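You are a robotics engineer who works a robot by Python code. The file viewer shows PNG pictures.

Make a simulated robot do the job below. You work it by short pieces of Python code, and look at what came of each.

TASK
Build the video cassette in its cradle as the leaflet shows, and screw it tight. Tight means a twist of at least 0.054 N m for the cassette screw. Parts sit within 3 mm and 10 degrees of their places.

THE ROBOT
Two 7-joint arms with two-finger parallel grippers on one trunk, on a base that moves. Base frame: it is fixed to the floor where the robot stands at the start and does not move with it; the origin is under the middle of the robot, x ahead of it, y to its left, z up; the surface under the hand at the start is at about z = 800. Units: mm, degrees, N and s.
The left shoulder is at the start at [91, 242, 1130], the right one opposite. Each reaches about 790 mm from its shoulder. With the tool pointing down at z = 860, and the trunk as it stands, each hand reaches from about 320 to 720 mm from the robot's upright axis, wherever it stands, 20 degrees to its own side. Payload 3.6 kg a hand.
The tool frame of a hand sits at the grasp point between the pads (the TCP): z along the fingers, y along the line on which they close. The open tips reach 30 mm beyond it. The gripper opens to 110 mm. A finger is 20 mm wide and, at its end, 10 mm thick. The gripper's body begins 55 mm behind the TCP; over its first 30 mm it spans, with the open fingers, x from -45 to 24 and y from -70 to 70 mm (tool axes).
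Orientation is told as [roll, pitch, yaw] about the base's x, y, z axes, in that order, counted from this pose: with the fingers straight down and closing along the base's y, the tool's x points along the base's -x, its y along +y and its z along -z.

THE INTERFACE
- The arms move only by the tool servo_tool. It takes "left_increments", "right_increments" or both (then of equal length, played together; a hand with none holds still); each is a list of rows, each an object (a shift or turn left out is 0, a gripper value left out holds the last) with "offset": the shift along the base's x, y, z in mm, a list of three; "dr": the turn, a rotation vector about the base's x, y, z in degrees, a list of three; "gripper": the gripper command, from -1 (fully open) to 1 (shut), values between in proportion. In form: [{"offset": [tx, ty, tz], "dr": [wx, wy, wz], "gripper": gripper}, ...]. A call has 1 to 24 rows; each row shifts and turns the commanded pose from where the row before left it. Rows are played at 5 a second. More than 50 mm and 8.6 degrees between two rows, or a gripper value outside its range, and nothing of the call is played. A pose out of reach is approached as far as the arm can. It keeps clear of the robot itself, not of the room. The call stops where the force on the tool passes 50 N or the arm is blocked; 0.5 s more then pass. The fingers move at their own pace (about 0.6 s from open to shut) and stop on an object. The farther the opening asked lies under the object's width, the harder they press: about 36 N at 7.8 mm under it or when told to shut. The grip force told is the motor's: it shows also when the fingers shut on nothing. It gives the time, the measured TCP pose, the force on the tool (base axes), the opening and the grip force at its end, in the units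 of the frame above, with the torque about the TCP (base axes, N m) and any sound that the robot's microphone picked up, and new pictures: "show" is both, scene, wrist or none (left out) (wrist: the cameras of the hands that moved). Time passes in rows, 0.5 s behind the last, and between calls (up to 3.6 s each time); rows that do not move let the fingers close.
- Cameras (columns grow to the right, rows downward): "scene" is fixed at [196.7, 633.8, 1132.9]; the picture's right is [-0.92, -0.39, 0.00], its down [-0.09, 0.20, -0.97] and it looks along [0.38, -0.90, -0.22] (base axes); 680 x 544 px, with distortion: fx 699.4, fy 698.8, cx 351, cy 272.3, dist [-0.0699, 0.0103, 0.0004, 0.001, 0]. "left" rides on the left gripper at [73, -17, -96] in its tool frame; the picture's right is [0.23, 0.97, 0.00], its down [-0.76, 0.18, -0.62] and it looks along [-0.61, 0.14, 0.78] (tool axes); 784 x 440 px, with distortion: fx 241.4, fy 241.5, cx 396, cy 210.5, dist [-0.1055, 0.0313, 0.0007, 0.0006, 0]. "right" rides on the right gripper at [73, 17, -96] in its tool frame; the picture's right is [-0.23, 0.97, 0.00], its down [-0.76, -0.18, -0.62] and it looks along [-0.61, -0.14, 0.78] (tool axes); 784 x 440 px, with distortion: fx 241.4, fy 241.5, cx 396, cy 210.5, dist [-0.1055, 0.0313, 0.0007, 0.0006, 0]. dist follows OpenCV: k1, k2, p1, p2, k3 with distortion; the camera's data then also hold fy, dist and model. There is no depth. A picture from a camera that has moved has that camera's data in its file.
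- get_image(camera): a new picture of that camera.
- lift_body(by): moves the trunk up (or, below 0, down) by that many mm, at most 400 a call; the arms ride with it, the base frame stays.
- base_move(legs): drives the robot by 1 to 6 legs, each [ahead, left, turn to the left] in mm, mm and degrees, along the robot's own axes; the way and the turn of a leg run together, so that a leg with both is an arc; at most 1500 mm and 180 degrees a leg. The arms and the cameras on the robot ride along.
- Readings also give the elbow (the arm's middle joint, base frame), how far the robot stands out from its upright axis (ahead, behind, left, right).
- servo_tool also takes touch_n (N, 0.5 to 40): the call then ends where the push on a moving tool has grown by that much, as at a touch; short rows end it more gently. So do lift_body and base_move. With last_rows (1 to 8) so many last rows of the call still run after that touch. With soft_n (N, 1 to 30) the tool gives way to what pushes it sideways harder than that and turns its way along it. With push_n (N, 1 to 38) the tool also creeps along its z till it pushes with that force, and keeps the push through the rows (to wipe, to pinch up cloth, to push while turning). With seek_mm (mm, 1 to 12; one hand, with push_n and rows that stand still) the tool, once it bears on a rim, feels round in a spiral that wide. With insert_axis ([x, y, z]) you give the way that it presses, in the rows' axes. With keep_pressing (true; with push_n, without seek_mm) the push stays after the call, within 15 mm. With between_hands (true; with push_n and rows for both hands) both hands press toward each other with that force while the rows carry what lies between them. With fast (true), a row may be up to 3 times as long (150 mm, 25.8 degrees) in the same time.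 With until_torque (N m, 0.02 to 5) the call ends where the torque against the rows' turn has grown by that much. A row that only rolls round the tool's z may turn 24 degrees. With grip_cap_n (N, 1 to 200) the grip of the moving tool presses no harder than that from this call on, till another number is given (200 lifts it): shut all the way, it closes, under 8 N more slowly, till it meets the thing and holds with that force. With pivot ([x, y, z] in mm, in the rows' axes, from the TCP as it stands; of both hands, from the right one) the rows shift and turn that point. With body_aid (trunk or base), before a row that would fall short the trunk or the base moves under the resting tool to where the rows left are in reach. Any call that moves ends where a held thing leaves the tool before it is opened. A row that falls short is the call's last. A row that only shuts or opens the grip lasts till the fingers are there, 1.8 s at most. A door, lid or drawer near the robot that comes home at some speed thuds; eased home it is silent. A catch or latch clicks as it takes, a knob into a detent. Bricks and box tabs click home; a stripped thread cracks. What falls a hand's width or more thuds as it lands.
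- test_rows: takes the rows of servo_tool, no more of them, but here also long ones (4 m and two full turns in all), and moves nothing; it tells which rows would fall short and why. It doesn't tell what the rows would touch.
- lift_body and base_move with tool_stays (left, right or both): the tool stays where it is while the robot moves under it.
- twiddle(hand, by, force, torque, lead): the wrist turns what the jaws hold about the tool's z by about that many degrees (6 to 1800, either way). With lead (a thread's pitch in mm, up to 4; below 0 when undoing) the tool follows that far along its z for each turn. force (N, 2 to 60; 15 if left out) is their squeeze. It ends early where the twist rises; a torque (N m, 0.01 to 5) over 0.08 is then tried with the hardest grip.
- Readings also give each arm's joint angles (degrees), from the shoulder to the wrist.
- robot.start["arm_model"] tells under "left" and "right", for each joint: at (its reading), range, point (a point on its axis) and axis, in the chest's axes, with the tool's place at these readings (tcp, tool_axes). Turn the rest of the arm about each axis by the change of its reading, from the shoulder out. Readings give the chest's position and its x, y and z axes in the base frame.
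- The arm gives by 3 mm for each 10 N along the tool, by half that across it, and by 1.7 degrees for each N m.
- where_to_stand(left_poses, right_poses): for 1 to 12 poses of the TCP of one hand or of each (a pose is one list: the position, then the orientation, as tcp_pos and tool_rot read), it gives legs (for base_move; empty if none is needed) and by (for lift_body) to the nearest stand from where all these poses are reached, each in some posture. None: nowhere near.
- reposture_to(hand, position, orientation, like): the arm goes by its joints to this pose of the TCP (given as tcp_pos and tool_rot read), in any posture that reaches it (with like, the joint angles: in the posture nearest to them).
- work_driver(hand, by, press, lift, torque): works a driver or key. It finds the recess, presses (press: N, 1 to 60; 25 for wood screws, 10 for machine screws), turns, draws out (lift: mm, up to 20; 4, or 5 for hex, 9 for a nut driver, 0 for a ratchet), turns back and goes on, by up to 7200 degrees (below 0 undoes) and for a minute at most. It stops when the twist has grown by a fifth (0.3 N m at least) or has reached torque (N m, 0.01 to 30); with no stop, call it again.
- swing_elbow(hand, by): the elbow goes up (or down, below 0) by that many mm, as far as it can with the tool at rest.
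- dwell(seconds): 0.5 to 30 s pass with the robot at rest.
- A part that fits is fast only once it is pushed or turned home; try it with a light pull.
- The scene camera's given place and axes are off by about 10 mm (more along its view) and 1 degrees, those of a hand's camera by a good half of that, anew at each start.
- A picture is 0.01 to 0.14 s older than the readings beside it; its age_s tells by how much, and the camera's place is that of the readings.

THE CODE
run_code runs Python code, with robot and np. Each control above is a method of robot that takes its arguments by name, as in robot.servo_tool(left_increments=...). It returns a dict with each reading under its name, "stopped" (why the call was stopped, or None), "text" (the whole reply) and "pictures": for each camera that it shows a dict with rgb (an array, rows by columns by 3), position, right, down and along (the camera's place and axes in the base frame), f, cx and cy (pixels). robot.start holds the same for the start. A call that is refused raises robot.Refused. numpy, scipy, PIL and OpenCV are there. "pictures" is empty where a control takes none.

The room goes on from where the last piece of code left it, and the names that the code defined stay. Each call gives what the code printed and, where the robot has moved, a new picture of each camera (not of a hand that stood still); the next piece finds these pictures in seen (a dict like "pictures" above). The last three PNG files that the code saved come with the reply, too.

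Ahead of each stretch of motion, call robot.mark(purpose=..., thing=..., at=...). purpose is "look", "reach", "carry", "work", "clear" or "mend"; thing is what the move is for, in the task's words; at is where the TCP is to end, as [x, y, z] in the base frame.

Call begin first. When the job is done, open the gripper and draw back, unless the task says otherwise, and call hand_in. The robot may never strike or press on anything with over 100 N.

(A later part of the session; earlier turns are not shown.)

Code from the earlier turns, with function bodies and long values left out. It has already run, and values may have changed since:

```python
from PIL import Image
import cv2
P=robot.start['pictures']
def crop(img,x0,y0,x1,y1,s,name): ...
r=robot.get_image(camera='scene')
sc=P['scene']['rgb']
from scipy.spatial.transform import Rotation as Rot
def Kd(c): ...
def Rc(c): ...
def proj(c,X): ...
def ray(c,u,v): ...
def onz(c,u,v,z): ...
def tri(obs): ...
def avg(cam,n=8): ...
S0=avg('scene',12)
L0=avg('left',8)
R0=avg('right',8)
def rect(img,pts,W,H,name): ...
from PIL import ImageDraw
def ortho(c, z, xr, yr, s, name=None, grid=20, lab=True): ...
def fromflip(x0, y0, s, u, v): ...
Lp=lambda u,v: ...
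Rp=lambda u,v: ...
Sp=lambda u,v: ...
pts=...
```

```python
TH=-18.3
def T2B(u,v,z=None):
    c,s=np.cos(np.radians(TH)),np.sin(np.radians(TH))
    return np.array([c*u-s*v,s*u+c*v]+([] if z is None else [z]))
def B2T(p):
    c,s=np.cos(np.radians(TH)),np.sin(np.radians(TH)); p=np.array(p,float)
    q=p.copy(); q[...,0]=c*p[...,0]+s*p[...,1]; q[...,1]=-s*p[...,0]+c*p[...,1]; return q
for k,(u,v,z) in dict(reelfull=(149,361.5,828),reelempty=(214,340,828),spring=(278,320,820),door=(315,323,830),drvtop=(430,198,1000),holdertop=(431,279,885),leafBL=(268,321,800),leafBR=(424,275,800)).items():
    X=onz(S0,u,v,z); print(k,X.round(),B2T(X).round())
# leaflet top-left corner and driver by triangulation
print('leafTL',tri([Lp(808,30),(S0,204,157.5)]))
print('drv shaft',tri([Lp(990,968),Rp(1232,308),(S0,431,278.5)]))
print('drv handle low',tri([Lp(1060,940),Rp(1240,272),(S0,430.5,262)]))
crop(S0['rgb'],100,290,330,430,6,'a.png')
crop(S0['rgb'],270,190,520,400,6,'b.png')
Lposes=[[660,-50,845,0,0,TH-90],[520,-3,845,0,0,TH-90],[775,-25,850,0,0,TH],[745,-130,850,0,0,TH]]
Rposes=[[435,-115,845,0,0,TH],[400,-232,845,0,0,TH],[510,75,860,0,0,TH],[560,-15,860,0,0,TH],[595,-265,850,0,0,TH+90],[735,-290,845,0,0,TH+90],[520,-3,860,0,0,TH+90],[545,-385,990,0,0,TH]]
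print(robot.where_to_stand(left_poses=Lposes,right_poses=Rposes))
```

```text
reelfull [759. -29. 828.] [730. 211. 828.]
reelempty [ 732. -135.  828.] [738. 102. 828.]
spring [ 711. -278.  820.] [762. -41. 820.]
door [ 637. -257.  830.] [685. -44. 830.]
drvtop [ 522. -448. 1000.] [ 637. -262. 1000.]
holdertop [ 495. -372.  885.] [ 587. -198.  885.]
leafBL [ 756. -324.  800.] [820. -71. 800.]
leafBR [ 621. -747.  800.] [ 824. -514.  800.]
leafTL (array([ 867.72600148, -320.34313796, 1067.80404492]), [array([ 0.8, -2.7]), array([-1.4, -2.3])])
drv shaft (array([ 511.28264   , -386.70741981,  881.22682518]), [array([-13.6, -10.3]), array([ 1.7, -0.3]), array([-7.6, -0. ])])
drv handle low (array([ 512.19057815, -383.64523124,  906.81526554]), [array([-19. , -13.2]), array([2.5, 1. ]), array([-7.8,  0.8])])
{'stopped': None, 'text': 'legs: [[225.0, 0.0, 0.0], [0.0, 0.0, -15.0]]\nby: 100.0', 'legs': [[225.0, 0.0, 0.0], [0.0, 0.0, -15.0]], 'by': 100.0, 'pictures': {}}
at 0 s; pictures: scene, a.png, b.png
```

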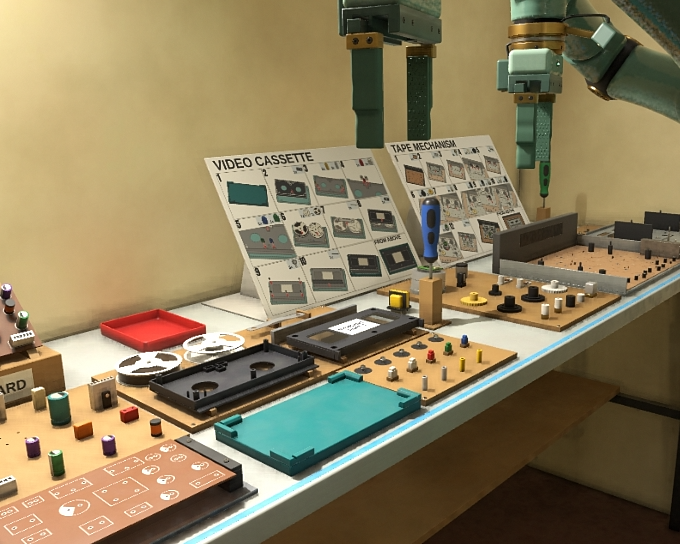

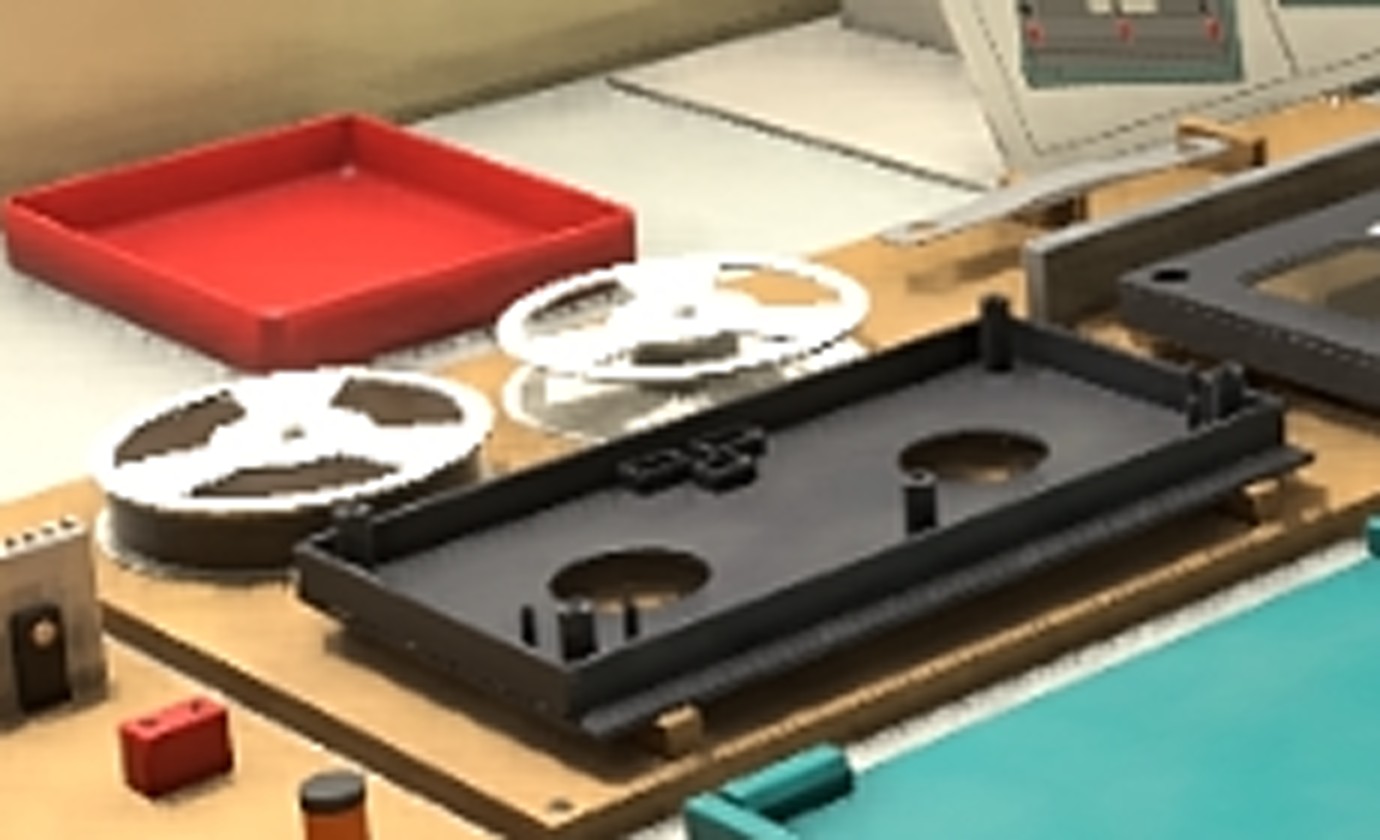

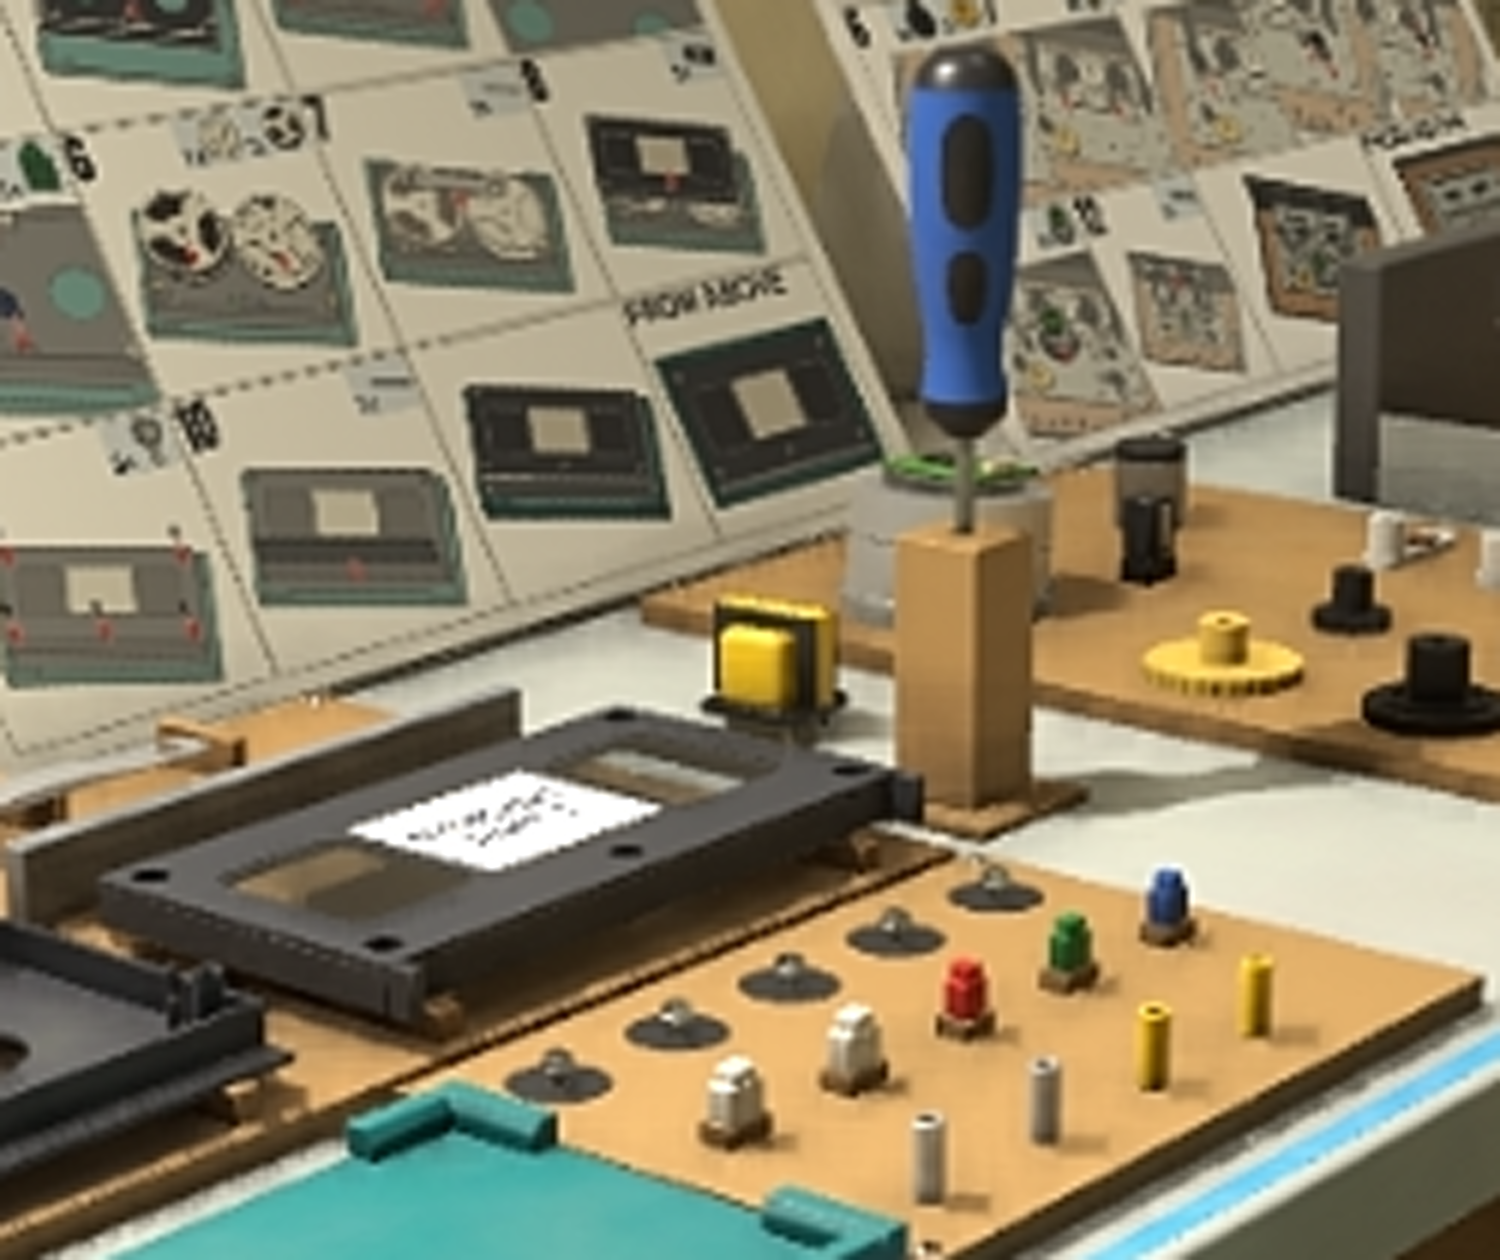

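```python
RT0=np.diag([-1.,1,-1])
def Rt(rpy): return Rot.from_euler('xyz',rpy,degrees=True).as_matrix()@RT0
ST=dict(robot.start)
def upd(r):
    for k,v in r.items():
        if k not in('pictures',): ST[k]=v
    return r
def pose(h): return np.array(ST[h+'_tcp_pos'],float),np.array(ST[h+'_tool_rot'],float)
def test(h,p,rpy):
    p0,r0=pose(h)
    dr=Rot.from_matrix(Rt(rpy)@Rt(r0).T).as_rotvec(degrees=True)
    return robot.test_rows(**{h+'_increments':[{'offset':list(map(float,np.array(p)-p0)),'dr':list(map(float,dr))}]})['text']
def trial(u0,v0):
    print('== stand',u0,v0)
    for h,n,u,v,z,yw in [('left','shell',642,160,845,-90),('left','shell',642,160,845,90),('left','cradle',494,160,845,-90),('left','cradle',494,160,845,90),('left','reelF',730,211,845,0),('left','reelE',738,102,845,0),
      ('right','g1',444,26,850,0),('right','y2',444,-95,850,0),('right','crL',465,245,860,0),('right','crL',465,245,860,90),('right','crL',465,245,860,45),('right','crB',535,160,860,0),('right','crB',535,160,860,90),('right','lid',615,-62,850,90),('right','lid',615,-62,850,-90),('right','spring',762,-41,845,90),('right','reelF',730,211,845,30),('right','drv',607,-205,985,0),('right','scr',540,240,1000,0)]:
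        print(h,n,yw,test(h,[u-u0,v-v0,z],[0,0,yw])[:230].replace('\n',' | '))
trial(90,70)
```

```text
== stand 90 70
left shell -90 every row is in reach
left shell 90 every row is in reach
left cradle -90 every row is in reach
left cradle 90 left hand would fall short: row 1 (row 1: joint 3, 7 at its end (1 is at the shoulder); short by 23.0 mm and 7.0 degrees; another posture of the arm reaches the last pose; with body_aid the robot looks for a place from which the r
left reelF 0 every row is in reach
left reelE 0 every row is in reach
right g1 0 every row is in reach
right y2 0 every row is in reach
right crL 0 right hand would fall short: row 1 (row 1: the arm would meet the other arm; short by 225.0 mm and 0.0 degrees; another posture of the arm reaches the last pose; with body_aid the robot looks for a place from which the rows are in
right crL 90 right hand would fall short: row 1 (row 1: the arm would meet the other arm; short by 228.0 mm and 43.0 degrees; another posture of the arm reaches the last pose; with body_aid the robot looks for a place from which the rows are i
right crL 45 right hand would fall short: row 1 (row 1: the arm would meet the other arm; short by 227.0 mm and 22.0 degrees; another posture of the arm reaches the last pose; with body_aid the robot looks for a place from which the rows are i
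right crB 0 right hand would fall short: row 1 (row 1: the arm would meet the other arm; short by 170.0 mm and 0.0 degrees; another posture of the arm reaches the last pose; with body_aid the robot looks for a place from which the rows are in
right crB 90 right hand would fall short: row 1 (row 1: the arm would meet the other arm; short by 172.0 mm and 37.0 degrees; another posture of the arm reaches the last pose; with body_aid the robot looks for a place from which the rows are i
right lid 90 right hand would fall short: row 1 (row 1: joint 7 at its end (1 is at the shoulder); short by 191.0 mm and 53.0 degrees; another posture of the arm reaches the last pose; with body_aid the robot looks for a place from which the r
right lid -90 every row is in reach
right spring 90 right hand would fall short: row 1 (row 1: joint 7 at its end (1 is at the shoulder); short by 291.0 mm and 60.0 degrees; another posture of the arm reaches the last pose; with body_aid the robot looks for a place from which the r
right reelF 30 right hand would fall short: row 1 (row 1: joint 7 at its end (1 is at the shoulder); short by 124.0 mm and 6.0 degrees; no clear posture reaches the last pose from here; it does with the base 200.0 mm ahead and 0.0 to the left; w
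right drv 0 every row is in reach
right scr 0 right hand would fall short: row 1 (row 1: the arm would meet the other arm; short by 215.0 mm and 0.0 degrees; the last pose is in reach with the trunk moved by 100.0 mm; with body_aid the robot looks for a place from which the r
at 0 s; pictures: scene
```

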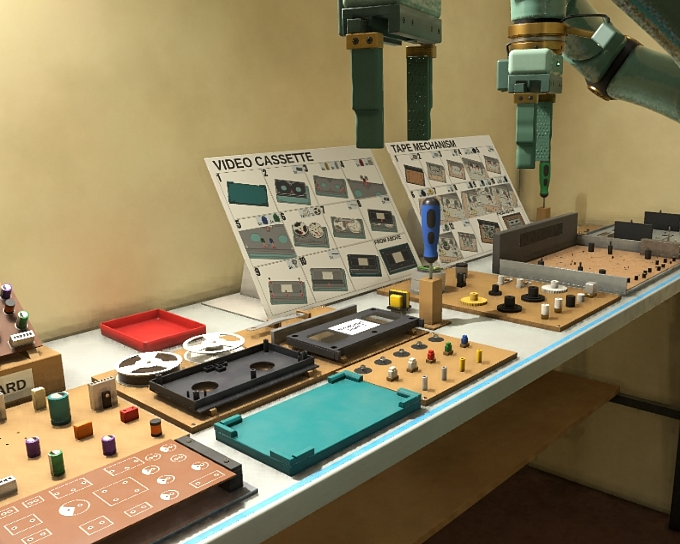

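```python
from scipy.optimize import least_squares
AM=robot.start['arm_model']
def fk(h,q,chest=None):
    m=AM[h]; R=np.eye(3); t=np.zeros(3); pts=[]
    for i in range(7):
        a=np.array(m['axis'][i]); a/=np.linalg.norm(a); p=np.array(m['point'][i])
        pts.append(R@p+t)
        Ri=Rot.from_rotvec(a*np.radians(q[i]-m['at'][i])).as_matrix()
        t=R@(p-Ri@p)+t; R=R@Ri
    tcp=R@np.array(m['tcp'])+t; Rtool=R@np.array(m['tool_axes']).T
    cp,ca=chest if chest is not None else (np.array(ST['chest position']),np.array(ST['chest axes']))
    return ca.T@tcp+cp, ca.T@Rtool, [ca.T@p+cp for p in pts]
print(fk('left',ST['left_joint angles'])[:2], fk('right',ST['right_joint angles'])[0])
def ik(h,p,rpy,q0,chest=None,w=0.02):
    lo,hi=np.array(AM[h]['range']).T; Rd=Rt(rpy); mid=(lo+hi)/2; half=(hi-lo)/2
    def f(q):
        t,R,_=fk(h,q,chest)
        return np.r_[t-p,5*Rot.from_matrix(R@Rd.T).as_rotvec(degrees=True),1.0*((q-mid)/half)**5,w*0.2*(q-q0)]
    s=least_squares(f,np.clip(q0,lo+.1,hi-.1),bounds=(lo,hi),max_nfev=60)
    r=f(s.x); return s.x,np.linalg.norm(r[:6])
def ikpath(h,q,p0,r0,p1,r1,n=5,chest=None):
    for a in np.linspace(0,1,n+1)[1:]:
        q,e=ik(h,np.array(p0)*(1-a)+np.array(p1)*a,np.array(r0)*(1-a)+np.array(r1)*a,q,chest)
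    return q,e
def trial2(u0,v0,L):
    print('== stand',u0,v0)
    for h,n,u,v,z,yw in L:
        p0,r0=pose(h)
        q,e=ikpath(h,np.array(ST[h+'_joint angles']),p0,r0,[u-u0,v-v0,z],[0,0,yw])
        print(h,n,yw,q.round(),round(e,1),'elbow',fk(h,q)[2][3].round())
LL=[('left','shell',642,160,845,-90),('left','cradle',494,160,845,-90),('left','reelF',730,211,845,0),('left','reelE',738,102,845,0),('left','reelE',738,102,845,-45),('left','y2',444,-95,850,0),('left','y2',444,-95,850,-90),('left','blue',495,-135,850,0),('left','lid',615,-62,850,-90),('left','spring',762,-41,845,-90),('left','drv',607,-205,985,-45),
      ('right','g1',444,26,850,0),('right','y2',444,-95,850,0),('right','y2',444,-95,850,-90),('right','crL',465,245,860,0),('right','crL',465,245,860,-90),('right','crL',465,245,860,45),('right','crB',535,160,860,0),('right','crB',535,160,860,-90),('right','lid',615,-62,850,90),('right','lid',615,-62,850,-90),('right','spring',762,-41,845,-90),('right','drv',607,-205,985,0),('right','scr',540,240,1000,0)]
trial2(90,70,LL)
```

```text
(array([ 404.75815983,   76.71717575, 1139.83486677]), array([[-1.00003240e+00, -3.93231777e-04,  7.69061710e-04],
       [-3.64697598e-04,  1.00000026e+00,  3.18735355e-04],
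       [-7.69465251e-04,  2.53262461e-04, -1.00003226e+00]])) [ 338.81989393 -233.56737549 1098.58252815]
== stand 90 70
left shell -90 [  88.   21.  -86.   81.  110. -105.    3.] 0.0 elbow [ 385.  325. 1058.]
left cradle -90 [  89.   31.  -95.  118.  108. -103.   31.] 0.0 elbow [ 368.  376. 1066.]
left reelF 0 [  87.   14.  -79.   52.  108. -105.   70.] 0.0 elbow [ 393.  290. 1058.]
left reelE 0 [  90.  -12.  -80.   18.  106. -100.   61.] 0.1 elbow [ 386.  150. 1076.]
left reelE -45 [  90.  -12.  -80.   18.  106. -100.   16.] 0.1 elbow [ 386.  149. 1076.]
left y2 0 [  87.  -17.  -94.   82.  111. -107.  133.] 0.0 elbow [ 372.  124. 1055.]
left y2 -90 [  85.  -17.  -92.   82.  109. -111.   45.] 0.0 elbow [ 369.  124. 1043.]
left blue 0 [  86.  -23.  -90.   63.  108. -106.  120.] 10.5 elbow [ 357.   93. 1054.]
left lid -90 [  89.  -19.  -88.   43.  110. -104.    5.] 0.0 elbow [ 370.  111. 1068.]
left spring -90 [ 92. -23. -90.  16. 110. -89. -24.] 69.9 elbow [ 364.   93. 1082.]
left drv -45 [108. -23. -90.  50. 125. -98.  59.] 90.6 elbow [ 366.   93. 1158.]
right g1 0 [ 104.   19. -110.  123. -124.   86. -100.] 0.0 elbow [ 396. -315. 1131.]
right y2 0 [ 102.   45. -111.  134. -131.   89. -115.] 0.0 elbow [ 332. -442. 1121.]
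right y2 -90 [ 100.   45. -109.  134. -132.   91.  -26.] 0.0 elbow [ 331. -444. 1114.]
right crL 0 [  95.  -19.  -99.   76. -125.   99. -115.] 0.0 elbow [ 374. -112. 1091.]
right crL -90 [  94.  -19.  -98.   76. -126.   99.  -25.] 0.0 elbow [ 374. -112. 1089.]
right crL 45 [  99.  -20. -103.   76. -117.   93. -157.] 0.0 elbow [ 375. -108. 1111.]
right crB 0 [ 101.   -5. -104.   82. -116.   91. -120.] 0.0 elbow [ 400. -188. 1118.]
right crB -90 [ 100.   -4. -103.   82. -118.   92.  -31.] 0.0 elbow [ 400. -189. 1113.]
right lid 90 [ 129.   12. -147.  113. -113.   39. -172.] 93.0 elbow [ 378. -289. 1247.]
right lid -90 [ 100.   29. -104.   93. -119.   90.  -52.] 0.0 elbow [ 377. -370. 1114.]
right spring -90 [  94.   -5. -100.   17. -112.   96.  -98.] 0.1 elbow [ 397. -188. 1082.]
right drv 0 [ 125.   50. -114.  100. -106.   99. -164.] 0.0 elbow [ 299. -463. 1207.]
right scr 0 [ 115.  -20.  -95.   60. -109.  107. -135.] 0.0 elbow [ 368. -108. 1191.]
at 0 s; pictures: none, as the robot has not moved
```

```python
LL=[('left','shell',642,160,845,-90),('left','cradle',494,160,845,-90),('left','reelF',730,211,845,0),('left','reelE',738,102,845,0),
      ('right','reelE',738,102,845,0),('right','g1',444,26,850,0),('right','y2',444,-95,850,0),('right','y2',444,-95,850,-90),('right','crL',465,245,860,0),('right','crL',465,245,860,-90),('right','crL',465,245,860,45),('right','crB',535,160,860,0),('right','crB',535,160,860,-90),('right','lid',615,-62,850,-90),('right','spring',762,-41,845,-90),('right','drv',607,-205,985,-45),('right','scr',540,240,1000,-45)]
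trial2(110,115,LL)
for z in (700,600,500,400,300): print(z,B2T(onz(S0,618,385,z)).round(),B2T(onz(S0,365,543,z)).round())
for h,p,r in [('right',[334,-89,850],[0,0,0]),('right',[334,-210,850],[0,0,0]),('right',[334,-210,850],[0,0,-90]),('right',[334,-210,900],[0,0,0]),('right',[652,-156,845],[0,0,-90]),('left',[628,-13,845],[0,0,0]),('left',[620,96,845],[0,0,0])]:
    print(h,p,r,test(h,p,r))
```

```text
== stand 110 115
left shell -90 [  88.   16.  -88.   82.  110. -105.   10.] 0.0 elbow [ 392.  297. 1057.]
left cradle -90 [  90.   22.  -96.  117.  108. -103.   38.] 0.0 elbow [ 385.  333. 1065.]
left reelF 0 [  87.   12.  -82.   57.  109. -105.   78.] 0.0 elbow [ 395.  277. 1057.]
left reelE 0 [  90.  -15.  -83.   20.  108. -100.   67.] 0.1 elbow [ 380.  131. 1075.]
right reelE 0 [  97.   -7. -108.   34. -105.   91. -166.] 0.0 elbow [ 396. -175. 1096.]
right g1 0 [ 104.   27. -112.  132. -128.   87. -100.] 0.0 elbow [ 382. -361. 1128.]
right y2 0 [ 101.   56. -111.  140. -135.   91. -121.] 0.0 elbow [ 288. -486. 1115.]
right y2 -90 [  98.   57. -108.  140. -136.   93.  -32.] 0.0 elbow [ 285. -487. 1108.]
right crL 0 [  98.  -11. -102.   91. -122.   95. -105.] 0.0 elbow [ 391. -152. 1107.]
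right crL -90 [  98.  -11. -101.   91. -123.   95.  -16.] 0.0 elbow [ 391. -152. 1104.]
right crL 45 [ 103.  -13. -106.   91. -115.   88. -148.] 0.0 elbow [ 390. -146. 1128.]
right crB 0 [ 103.    3. -106.   96. -116.   88. -114.] 0.0 elbow [ 405. -233. 1130.]
right crB -90 [ 102.    4. -105.   96. -117.   90.  -25.] 0.0 elbow [ 405. -234. 1124.]
right lid -90 [ 100.   38. -104.  101. -121.   90.  -53.] 0.0 elbow [ 354. -412. 1115.]
right spring -90 [  96.   13. -101.   46. -113.   92.  -85.] 0.0 elbow [ 400. -285. 1095.]
right drv -45 [ 119.   60. -104.  104. -116.  108. -126.] 0.0 elbow [ 268. -497. 1175.]
right scr -45 [ 116.  -10.  -95.   78. -106.  103.  -81.] 0.0 elbow [ 385. -161. 1204.]
700 [ 366. -426.  700.] [399. 177. 700.]
600 [ 454. -678.  600.] [494.  65. 600.]
500 [ 541. -929.  500.] [589. -48. 500.]
400 [  629. -1181.   400.] [ 684. -160.  400.]
300 [  716. -1433.   300.] [ 779. -273.  300.]
right [334, -89, 850] [0, 0, 0] every row is in reach
right [334, -210, 850] [0, 0, 0] every row is in reach
right [334, -210, 850] [0, 0, -90] every row is in reach
right [334, -210, 900] [0, 0, 0] every row is in reach
right [652, -156, 845] [0, 0, -90] every row is in reach
left [628, -13, 845] [0, 0, 0] every row is in reach
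left [620, 96, 845] [0, 0, 0] every row is in reach
at 0 s; pictures: scene
```

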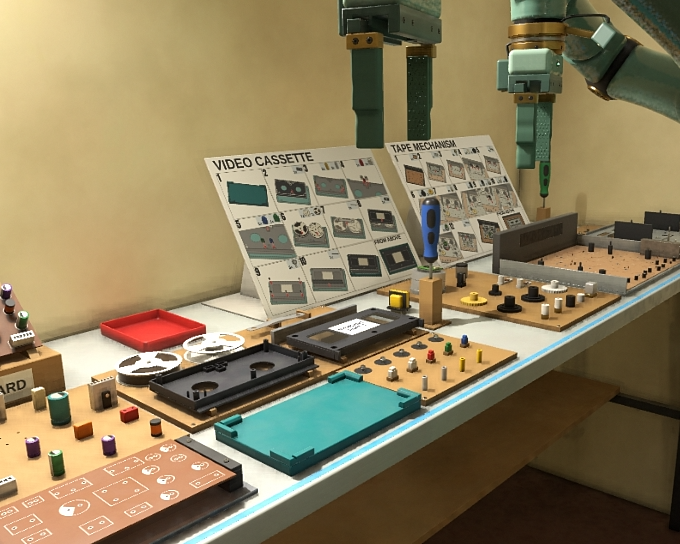

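```python
import copy
VIEWS={'L0':L0,'R0':R0}
def tag(c,h):
    c['hand']=h; c['tcp']=np.array(ST[h+'_tcp_pos'],float); c['rot']=np.array(ST[h+'_tool_rot'],float); c['open']=ST[h+'_opening']; c['q']=np.array(ST[h+'_joint angles']); c['chest']=(np.array(ST['chest position']),np.array(ST['chest axes'])); return c
tag(L0,'left'); tag(R0,'right')
robot.mark(purpose='reach',thing='bottom shell',at=[541,18,1141])
r=upd(robot.base_move(legs=[[121.4,92.3,-18.3]])); print(r['text'])
def snap(h,name,n=6):
    c=tag(avg(h,n),h); VIEWS[name]=c; return c
L1=snap('left','L1'); R1=snap('right','R1')
for k,c in VIEWS.items():
    print(k,(Rt(c['rot']).T@(c['position']-c['tcp'])).round(2),(Rt(c['rot']).T@Rc(c).T).T.round(4).tolist())
```

```text
time: 2.5
left_tcp_pos: [543.5, 16.5, 1139.6]
left_tool_rot: [-0.1, 0.1, -18.4]
left_ft_force: [0.2, 1.0, -0.2]
left_torque: [0.0, 0.0, -0.01]
left_opening: 109.8
left_finger_force: 0.0
left_joint angles: [141.0, 26.1, -98.0, 106.2, 161.9, -109.7, 113.1]
left_elbow: [548.3, 307.6, 1314.9]
right_tcp_pos: [383.7, -256.7, 1098.9]
right_tool_rot: [0.0, 0.2, -18.3]
right_ft_force: [-0.3, 0.5, 0.6]
right_torque: [0.03, 0.0, 0.0]
right_opening: 110.2
right_finger_force: 0.1
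right_joint angles: [118.9, 59.3, -72.4, 132.7, -111.3, 135.9, -151.7]
right_elbow: [228.9, -480.8, 1191.4]
trunk travel left (down, up): [-246.0, 517.0]
robot x, y, heading: [135.3, 70.9, -18.4]
stands out: [462.0, 306.0, 413.0, 563.0]
chest position: [204.0, 48.6, 1133.5]
chest axes: [[0.9301, -0.3078, -0.2005], [0.3141, 0.9494, 0.0], [0.1904, -0.063, 0.9797]]
L0 [ 71.77 -18.1  -95.37] [[0.2273, 0.9738, 0.0007], [-0.7607, 0.178, -0.6242], [-0.608, 0.1413, 0.7813]]
R0 [ 73.07  17.3  -97.97] [[-0.2284, 0.9736, 0.0024], [-0.7616, -0.1771, -0.6233], [-0.6064, -0.1442, 0.7819]]
L1 [ 72.31 -16.79 -95.24] [[0.2304, 0.9731, 0.0], [-0.7592, 0.1798, -0.6255], [-0.6087, 0.1441, 0.7802]]
R1 [ 73.32  15.57 -95.94] [[-0.2282, 0.9736, -0.001], [-0.7605, -0.1789, -0.6242], [-0.6079, -0.1417, 0.7813]]
at 2 s; pictures: scene, right, left
```

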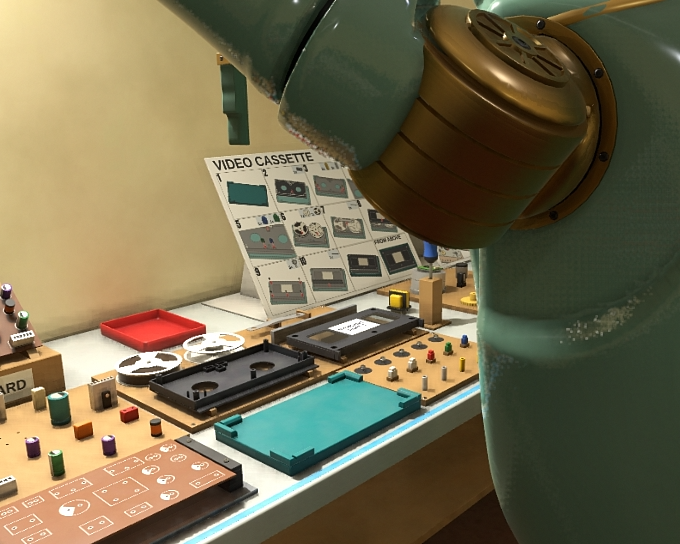

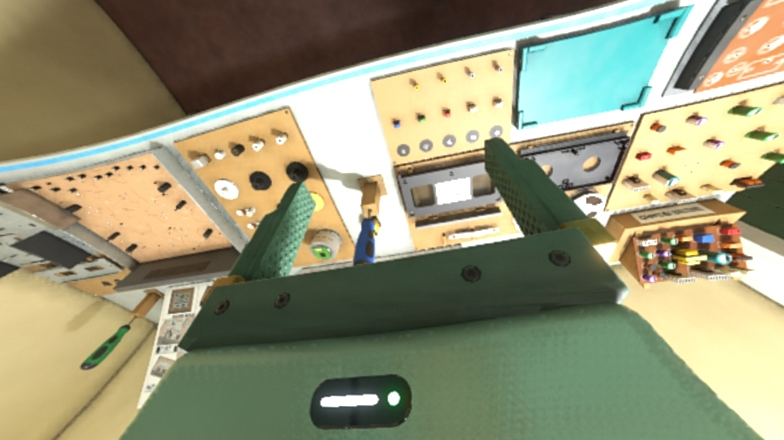

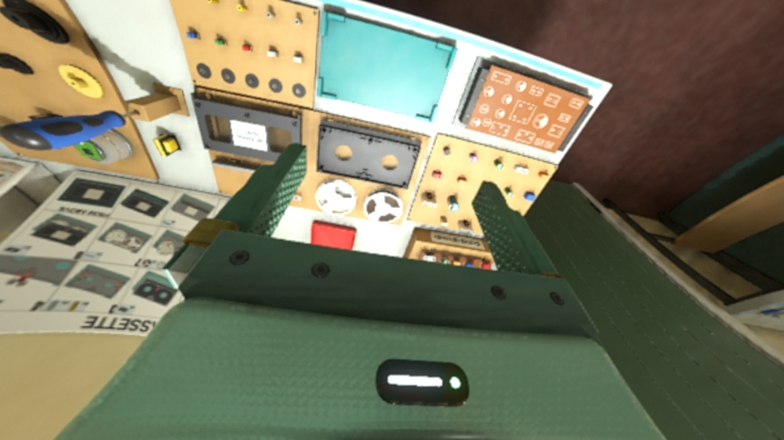

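```python
for k,c in VIEWS.items(): print(k,c['position'],c['right'],c['along'],c['tcp'],c['rot'],fk(c['hand'],c['q'],c['chest'])[0].round(1))
for i in range(3):
    p=robot.get_image(camera='left')['pictures']['left']; print(p['position'],p['right'],p['age_s'])
def orthoT(c,z,ur,vr,s,name=None,grid=20,marks=()):
    us=ur[1]-(np.arange(int((ur[1]-ur[0])*s))+.5)/s; vs=vr[1]-(np.arange(int((vr[1]-vr[0])*s))+.5)/s
    V,U=np.meshgrid(vs,us)
    xy=T2B(U.ravel(),V.ravel()); Pp=np.c_[xy[0],xy[1],np.full(U.size,z)]
    uv=proj(c,Pp).astype(np.float32)
    q=(Pp-c['position'])@Rc(c).T
    bad=(q[:,2]<1)|((q[:,0]**2+q[:,1]**2)/q[:,2]**2>6); uv[bad]=-100
    o=cv2.remap(c['rgb'],uv[:,0].reshape(U.shape),uv[:,1].reshape(U.shape),cv2.INTER_CUBIC)
    im=Image.fromarray(o); d=ImageDraw.Draw(im,'RGBA')
    if grid:
        for x in np.arange(np.ceil(ur[0]/grid)*grid,ur[1],grid):
            v=(ur[1]-x)*s; d.line([(0,v),(im.width,v)],fill=(255,0,255,60)); d.text((2,v),str(int(x)),fill=(255,0,0,255))
        for y in np.arange(np.ceil(vr[0]/grid)*grid,vr[1],grid):
            u=(vr[1]-y)*s; d.line([(u,0),(u,im.height)],fill=(255,0,255,60)); d.text((u+2,2),str(int(y)),fill=(255,0,0,255))
    for m in marks:
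        a=(vr[1]-m[1])*s; b=(ur[1]-m[0])*s; d.line([(a-5,b),(a+5,b)],fill=(255,0,0,255)); d.line([(a,b-5),(a,b+5)],fill=(255,0,0,255))
    if name: im.save(name)
    return np.array(im)
orthoT(L1,808,(400,850),(-250,300),2.5,'a.png',50)
orthoT(R1,808,(400,850),(-250,300),2.5,'b.png',50);
```

```text
L0 [ 332.9   58.9 1236.3] [-2.273e-01  9.738e-01 -3.000e-04] [ 0.6067  0.1413 -0.7823] [ 404.5   77.  1140.8] [0.  0.1 0. ] [ 404.8   76.7 1139.8]
R0 [ 266.9 -216.8 1195.8] [ 2.267e-01  9.739e-01 -7.000e-04] [ 0.6067 -0.1417 -0.7822] [ 340.  -233.8 1097.8] [0.1 0.  0.1] [ 338.8 -233.6 1098.6]
L1 [ 469.8   23.5 1235. ] [ 0.0885  0.9961 -0.0013] [ 0.6213 -0.0563 -0.7816] [ 543.5   16.5 1139.6] [ -0.1   0.1 -18.4] [ 543.8   17.  1141.1]
R1 [ 319.3 -219.  1195.1] [5.224e-01 8.528e-01 2.000e-04] [ 0.5301 -0.3246 -0.7834] [ 383.7 -256.7 1098.9] [  0.    0.2 -18.3] [ 383.6 -256.8 1099.8]
[ 469.8   23.5 1235. ] [ 0.0885  0.9961 -0.0013] 0.042
[ 469.8   23.5 1235. ] [ 0.0885  0.9961 -0.0013] 0.042
[ 469.8   23.5 1235. ] [ 0.0885  0.9961 -0.0013] 0.042
at 2 s; pictures: a.png, b.png
```

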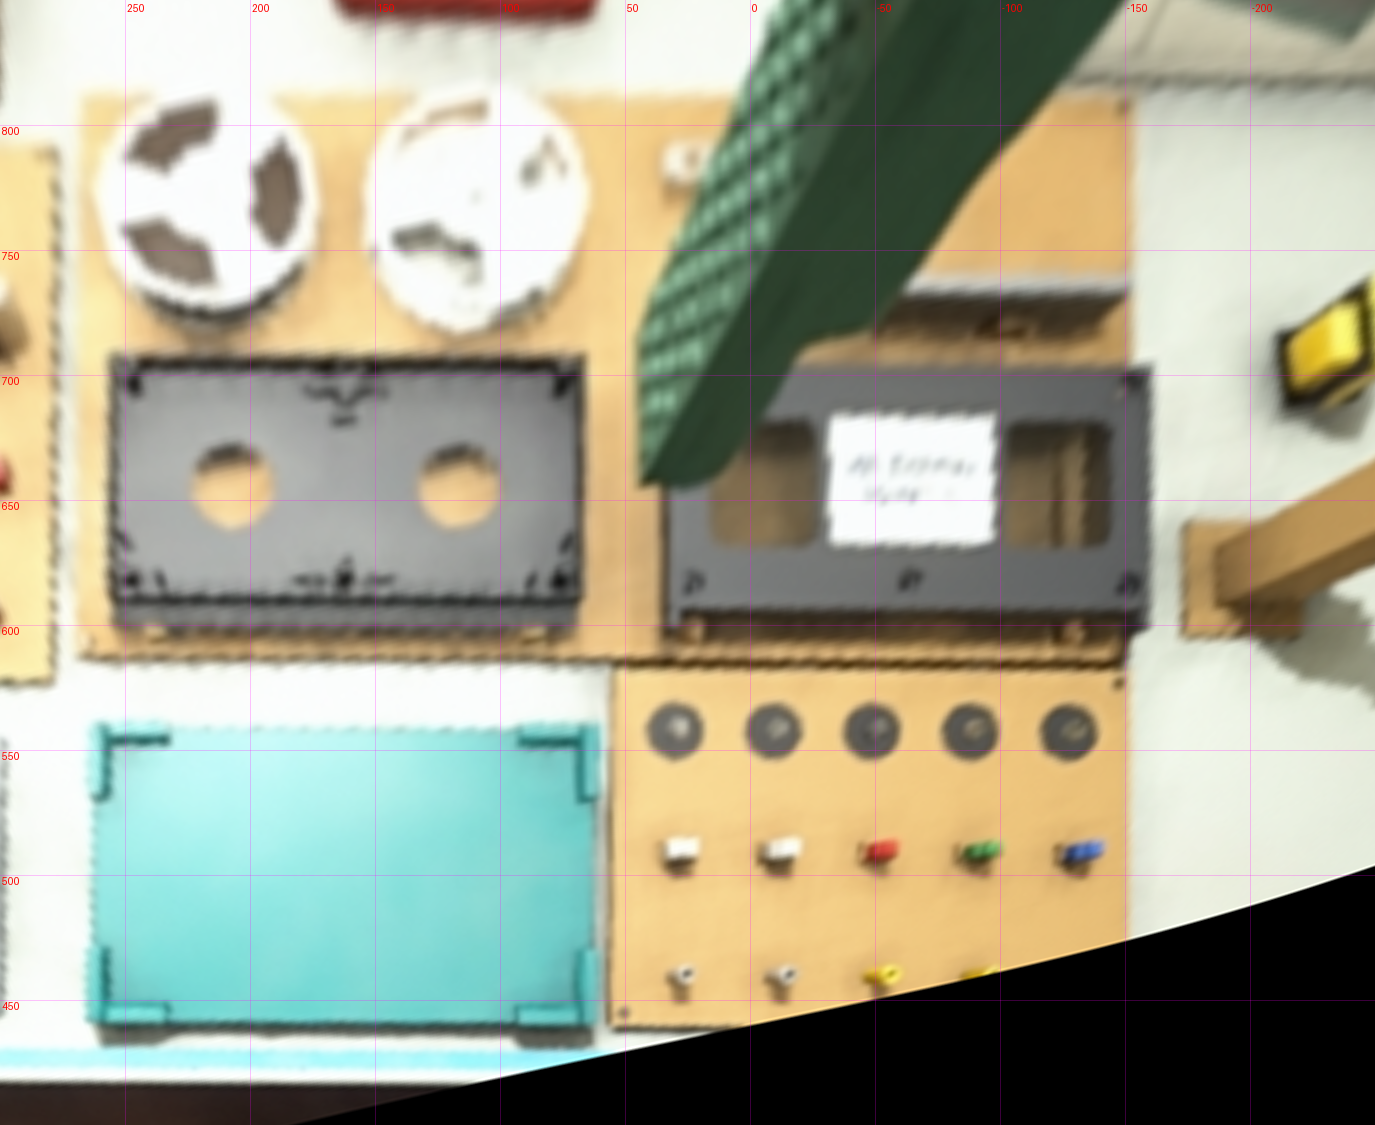

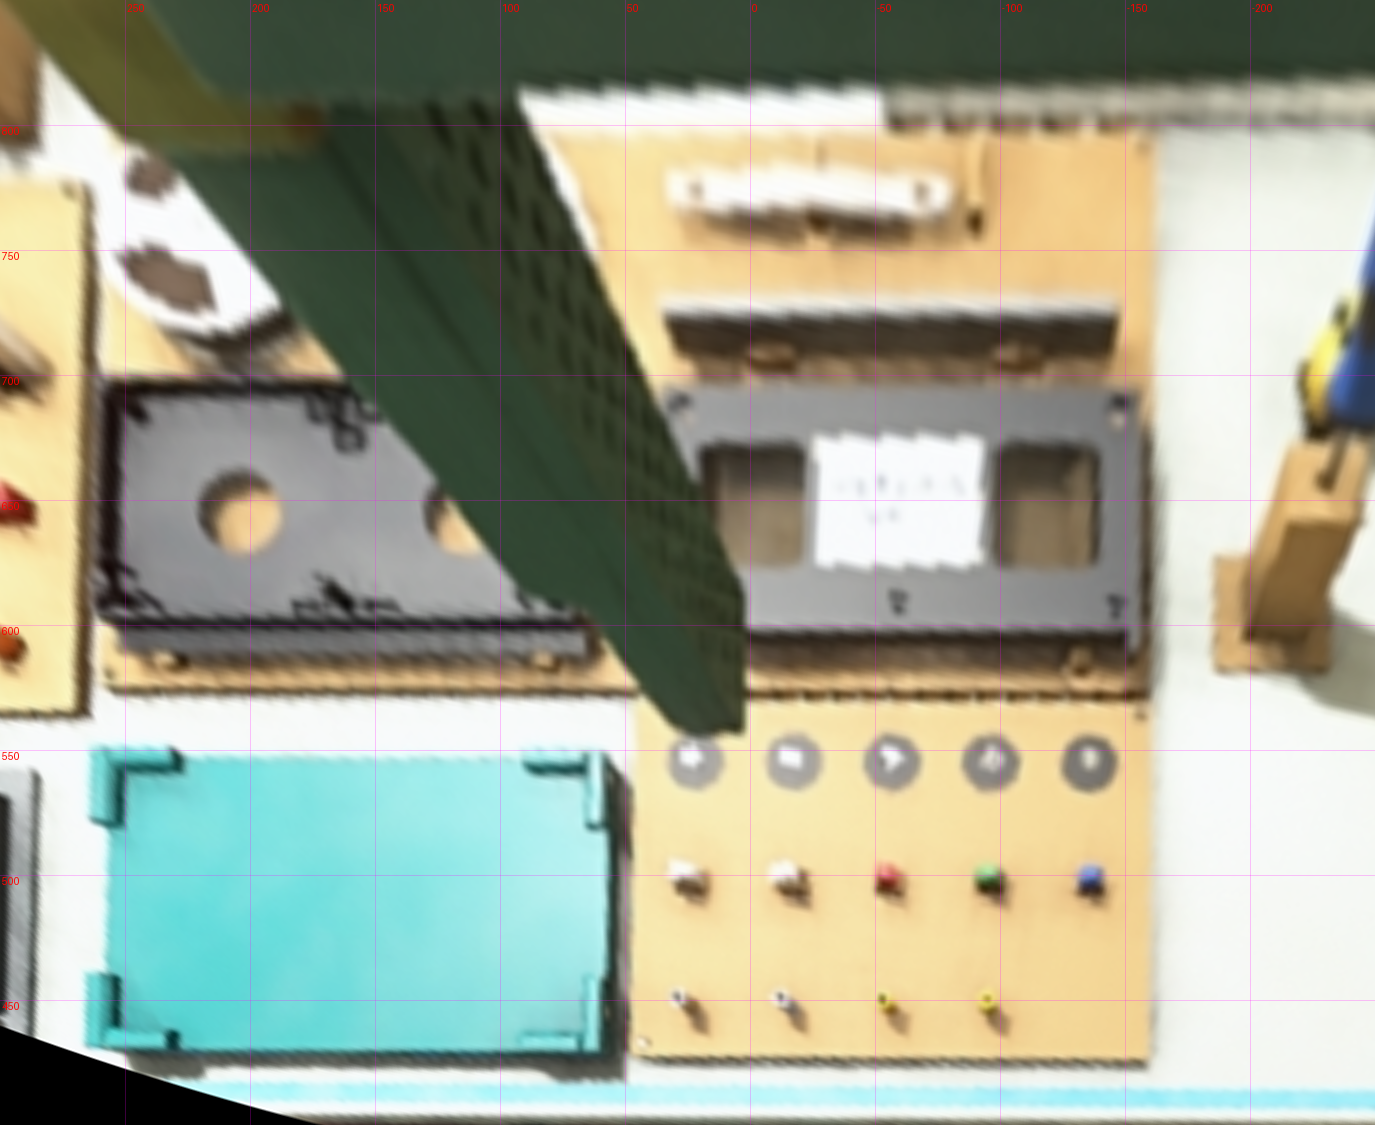

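```python
def plane_view(c,O,ex,ey,W,H,s,name=None):
    a=(np.arange(int(W*s))+.5)/s; b=(np.arange(int(H*s))+.5)/s
    A,B=np.meshgrid(a,b); Pp=O+A.ravel()[:,None]*ex+B.ravel()[:,None]*ey
    uv=proj(c,Pp).astype(np.float32)
    q=(Pp-c['position'])@Rc(c).T
    bad=(q[:,2]<1)|((q[:,0]**2+q[:,1]**2)/q[:,2]**2>6); uv[bad]=-100
    o=cv2.remap(c['rgb'],uv[:,0].reshape(A.shape),uv[:,1].reshape(A.shape),cv2.INTER_CUBIC)
    if name: Image.fromarray(o).save(name)
    return o
LO=T2B(930,-30,1075); lex=T2B(0,-1,0); ley=T2B(-0.39,0,-0.92)
plane_view(L1,LO,lex,ley,480,320,3.2,'a.png')
crop(S0['rgb'],305,155,385,205,16,'b.png')
```

```text
at 2 s; pictures: a.png, b.png
```

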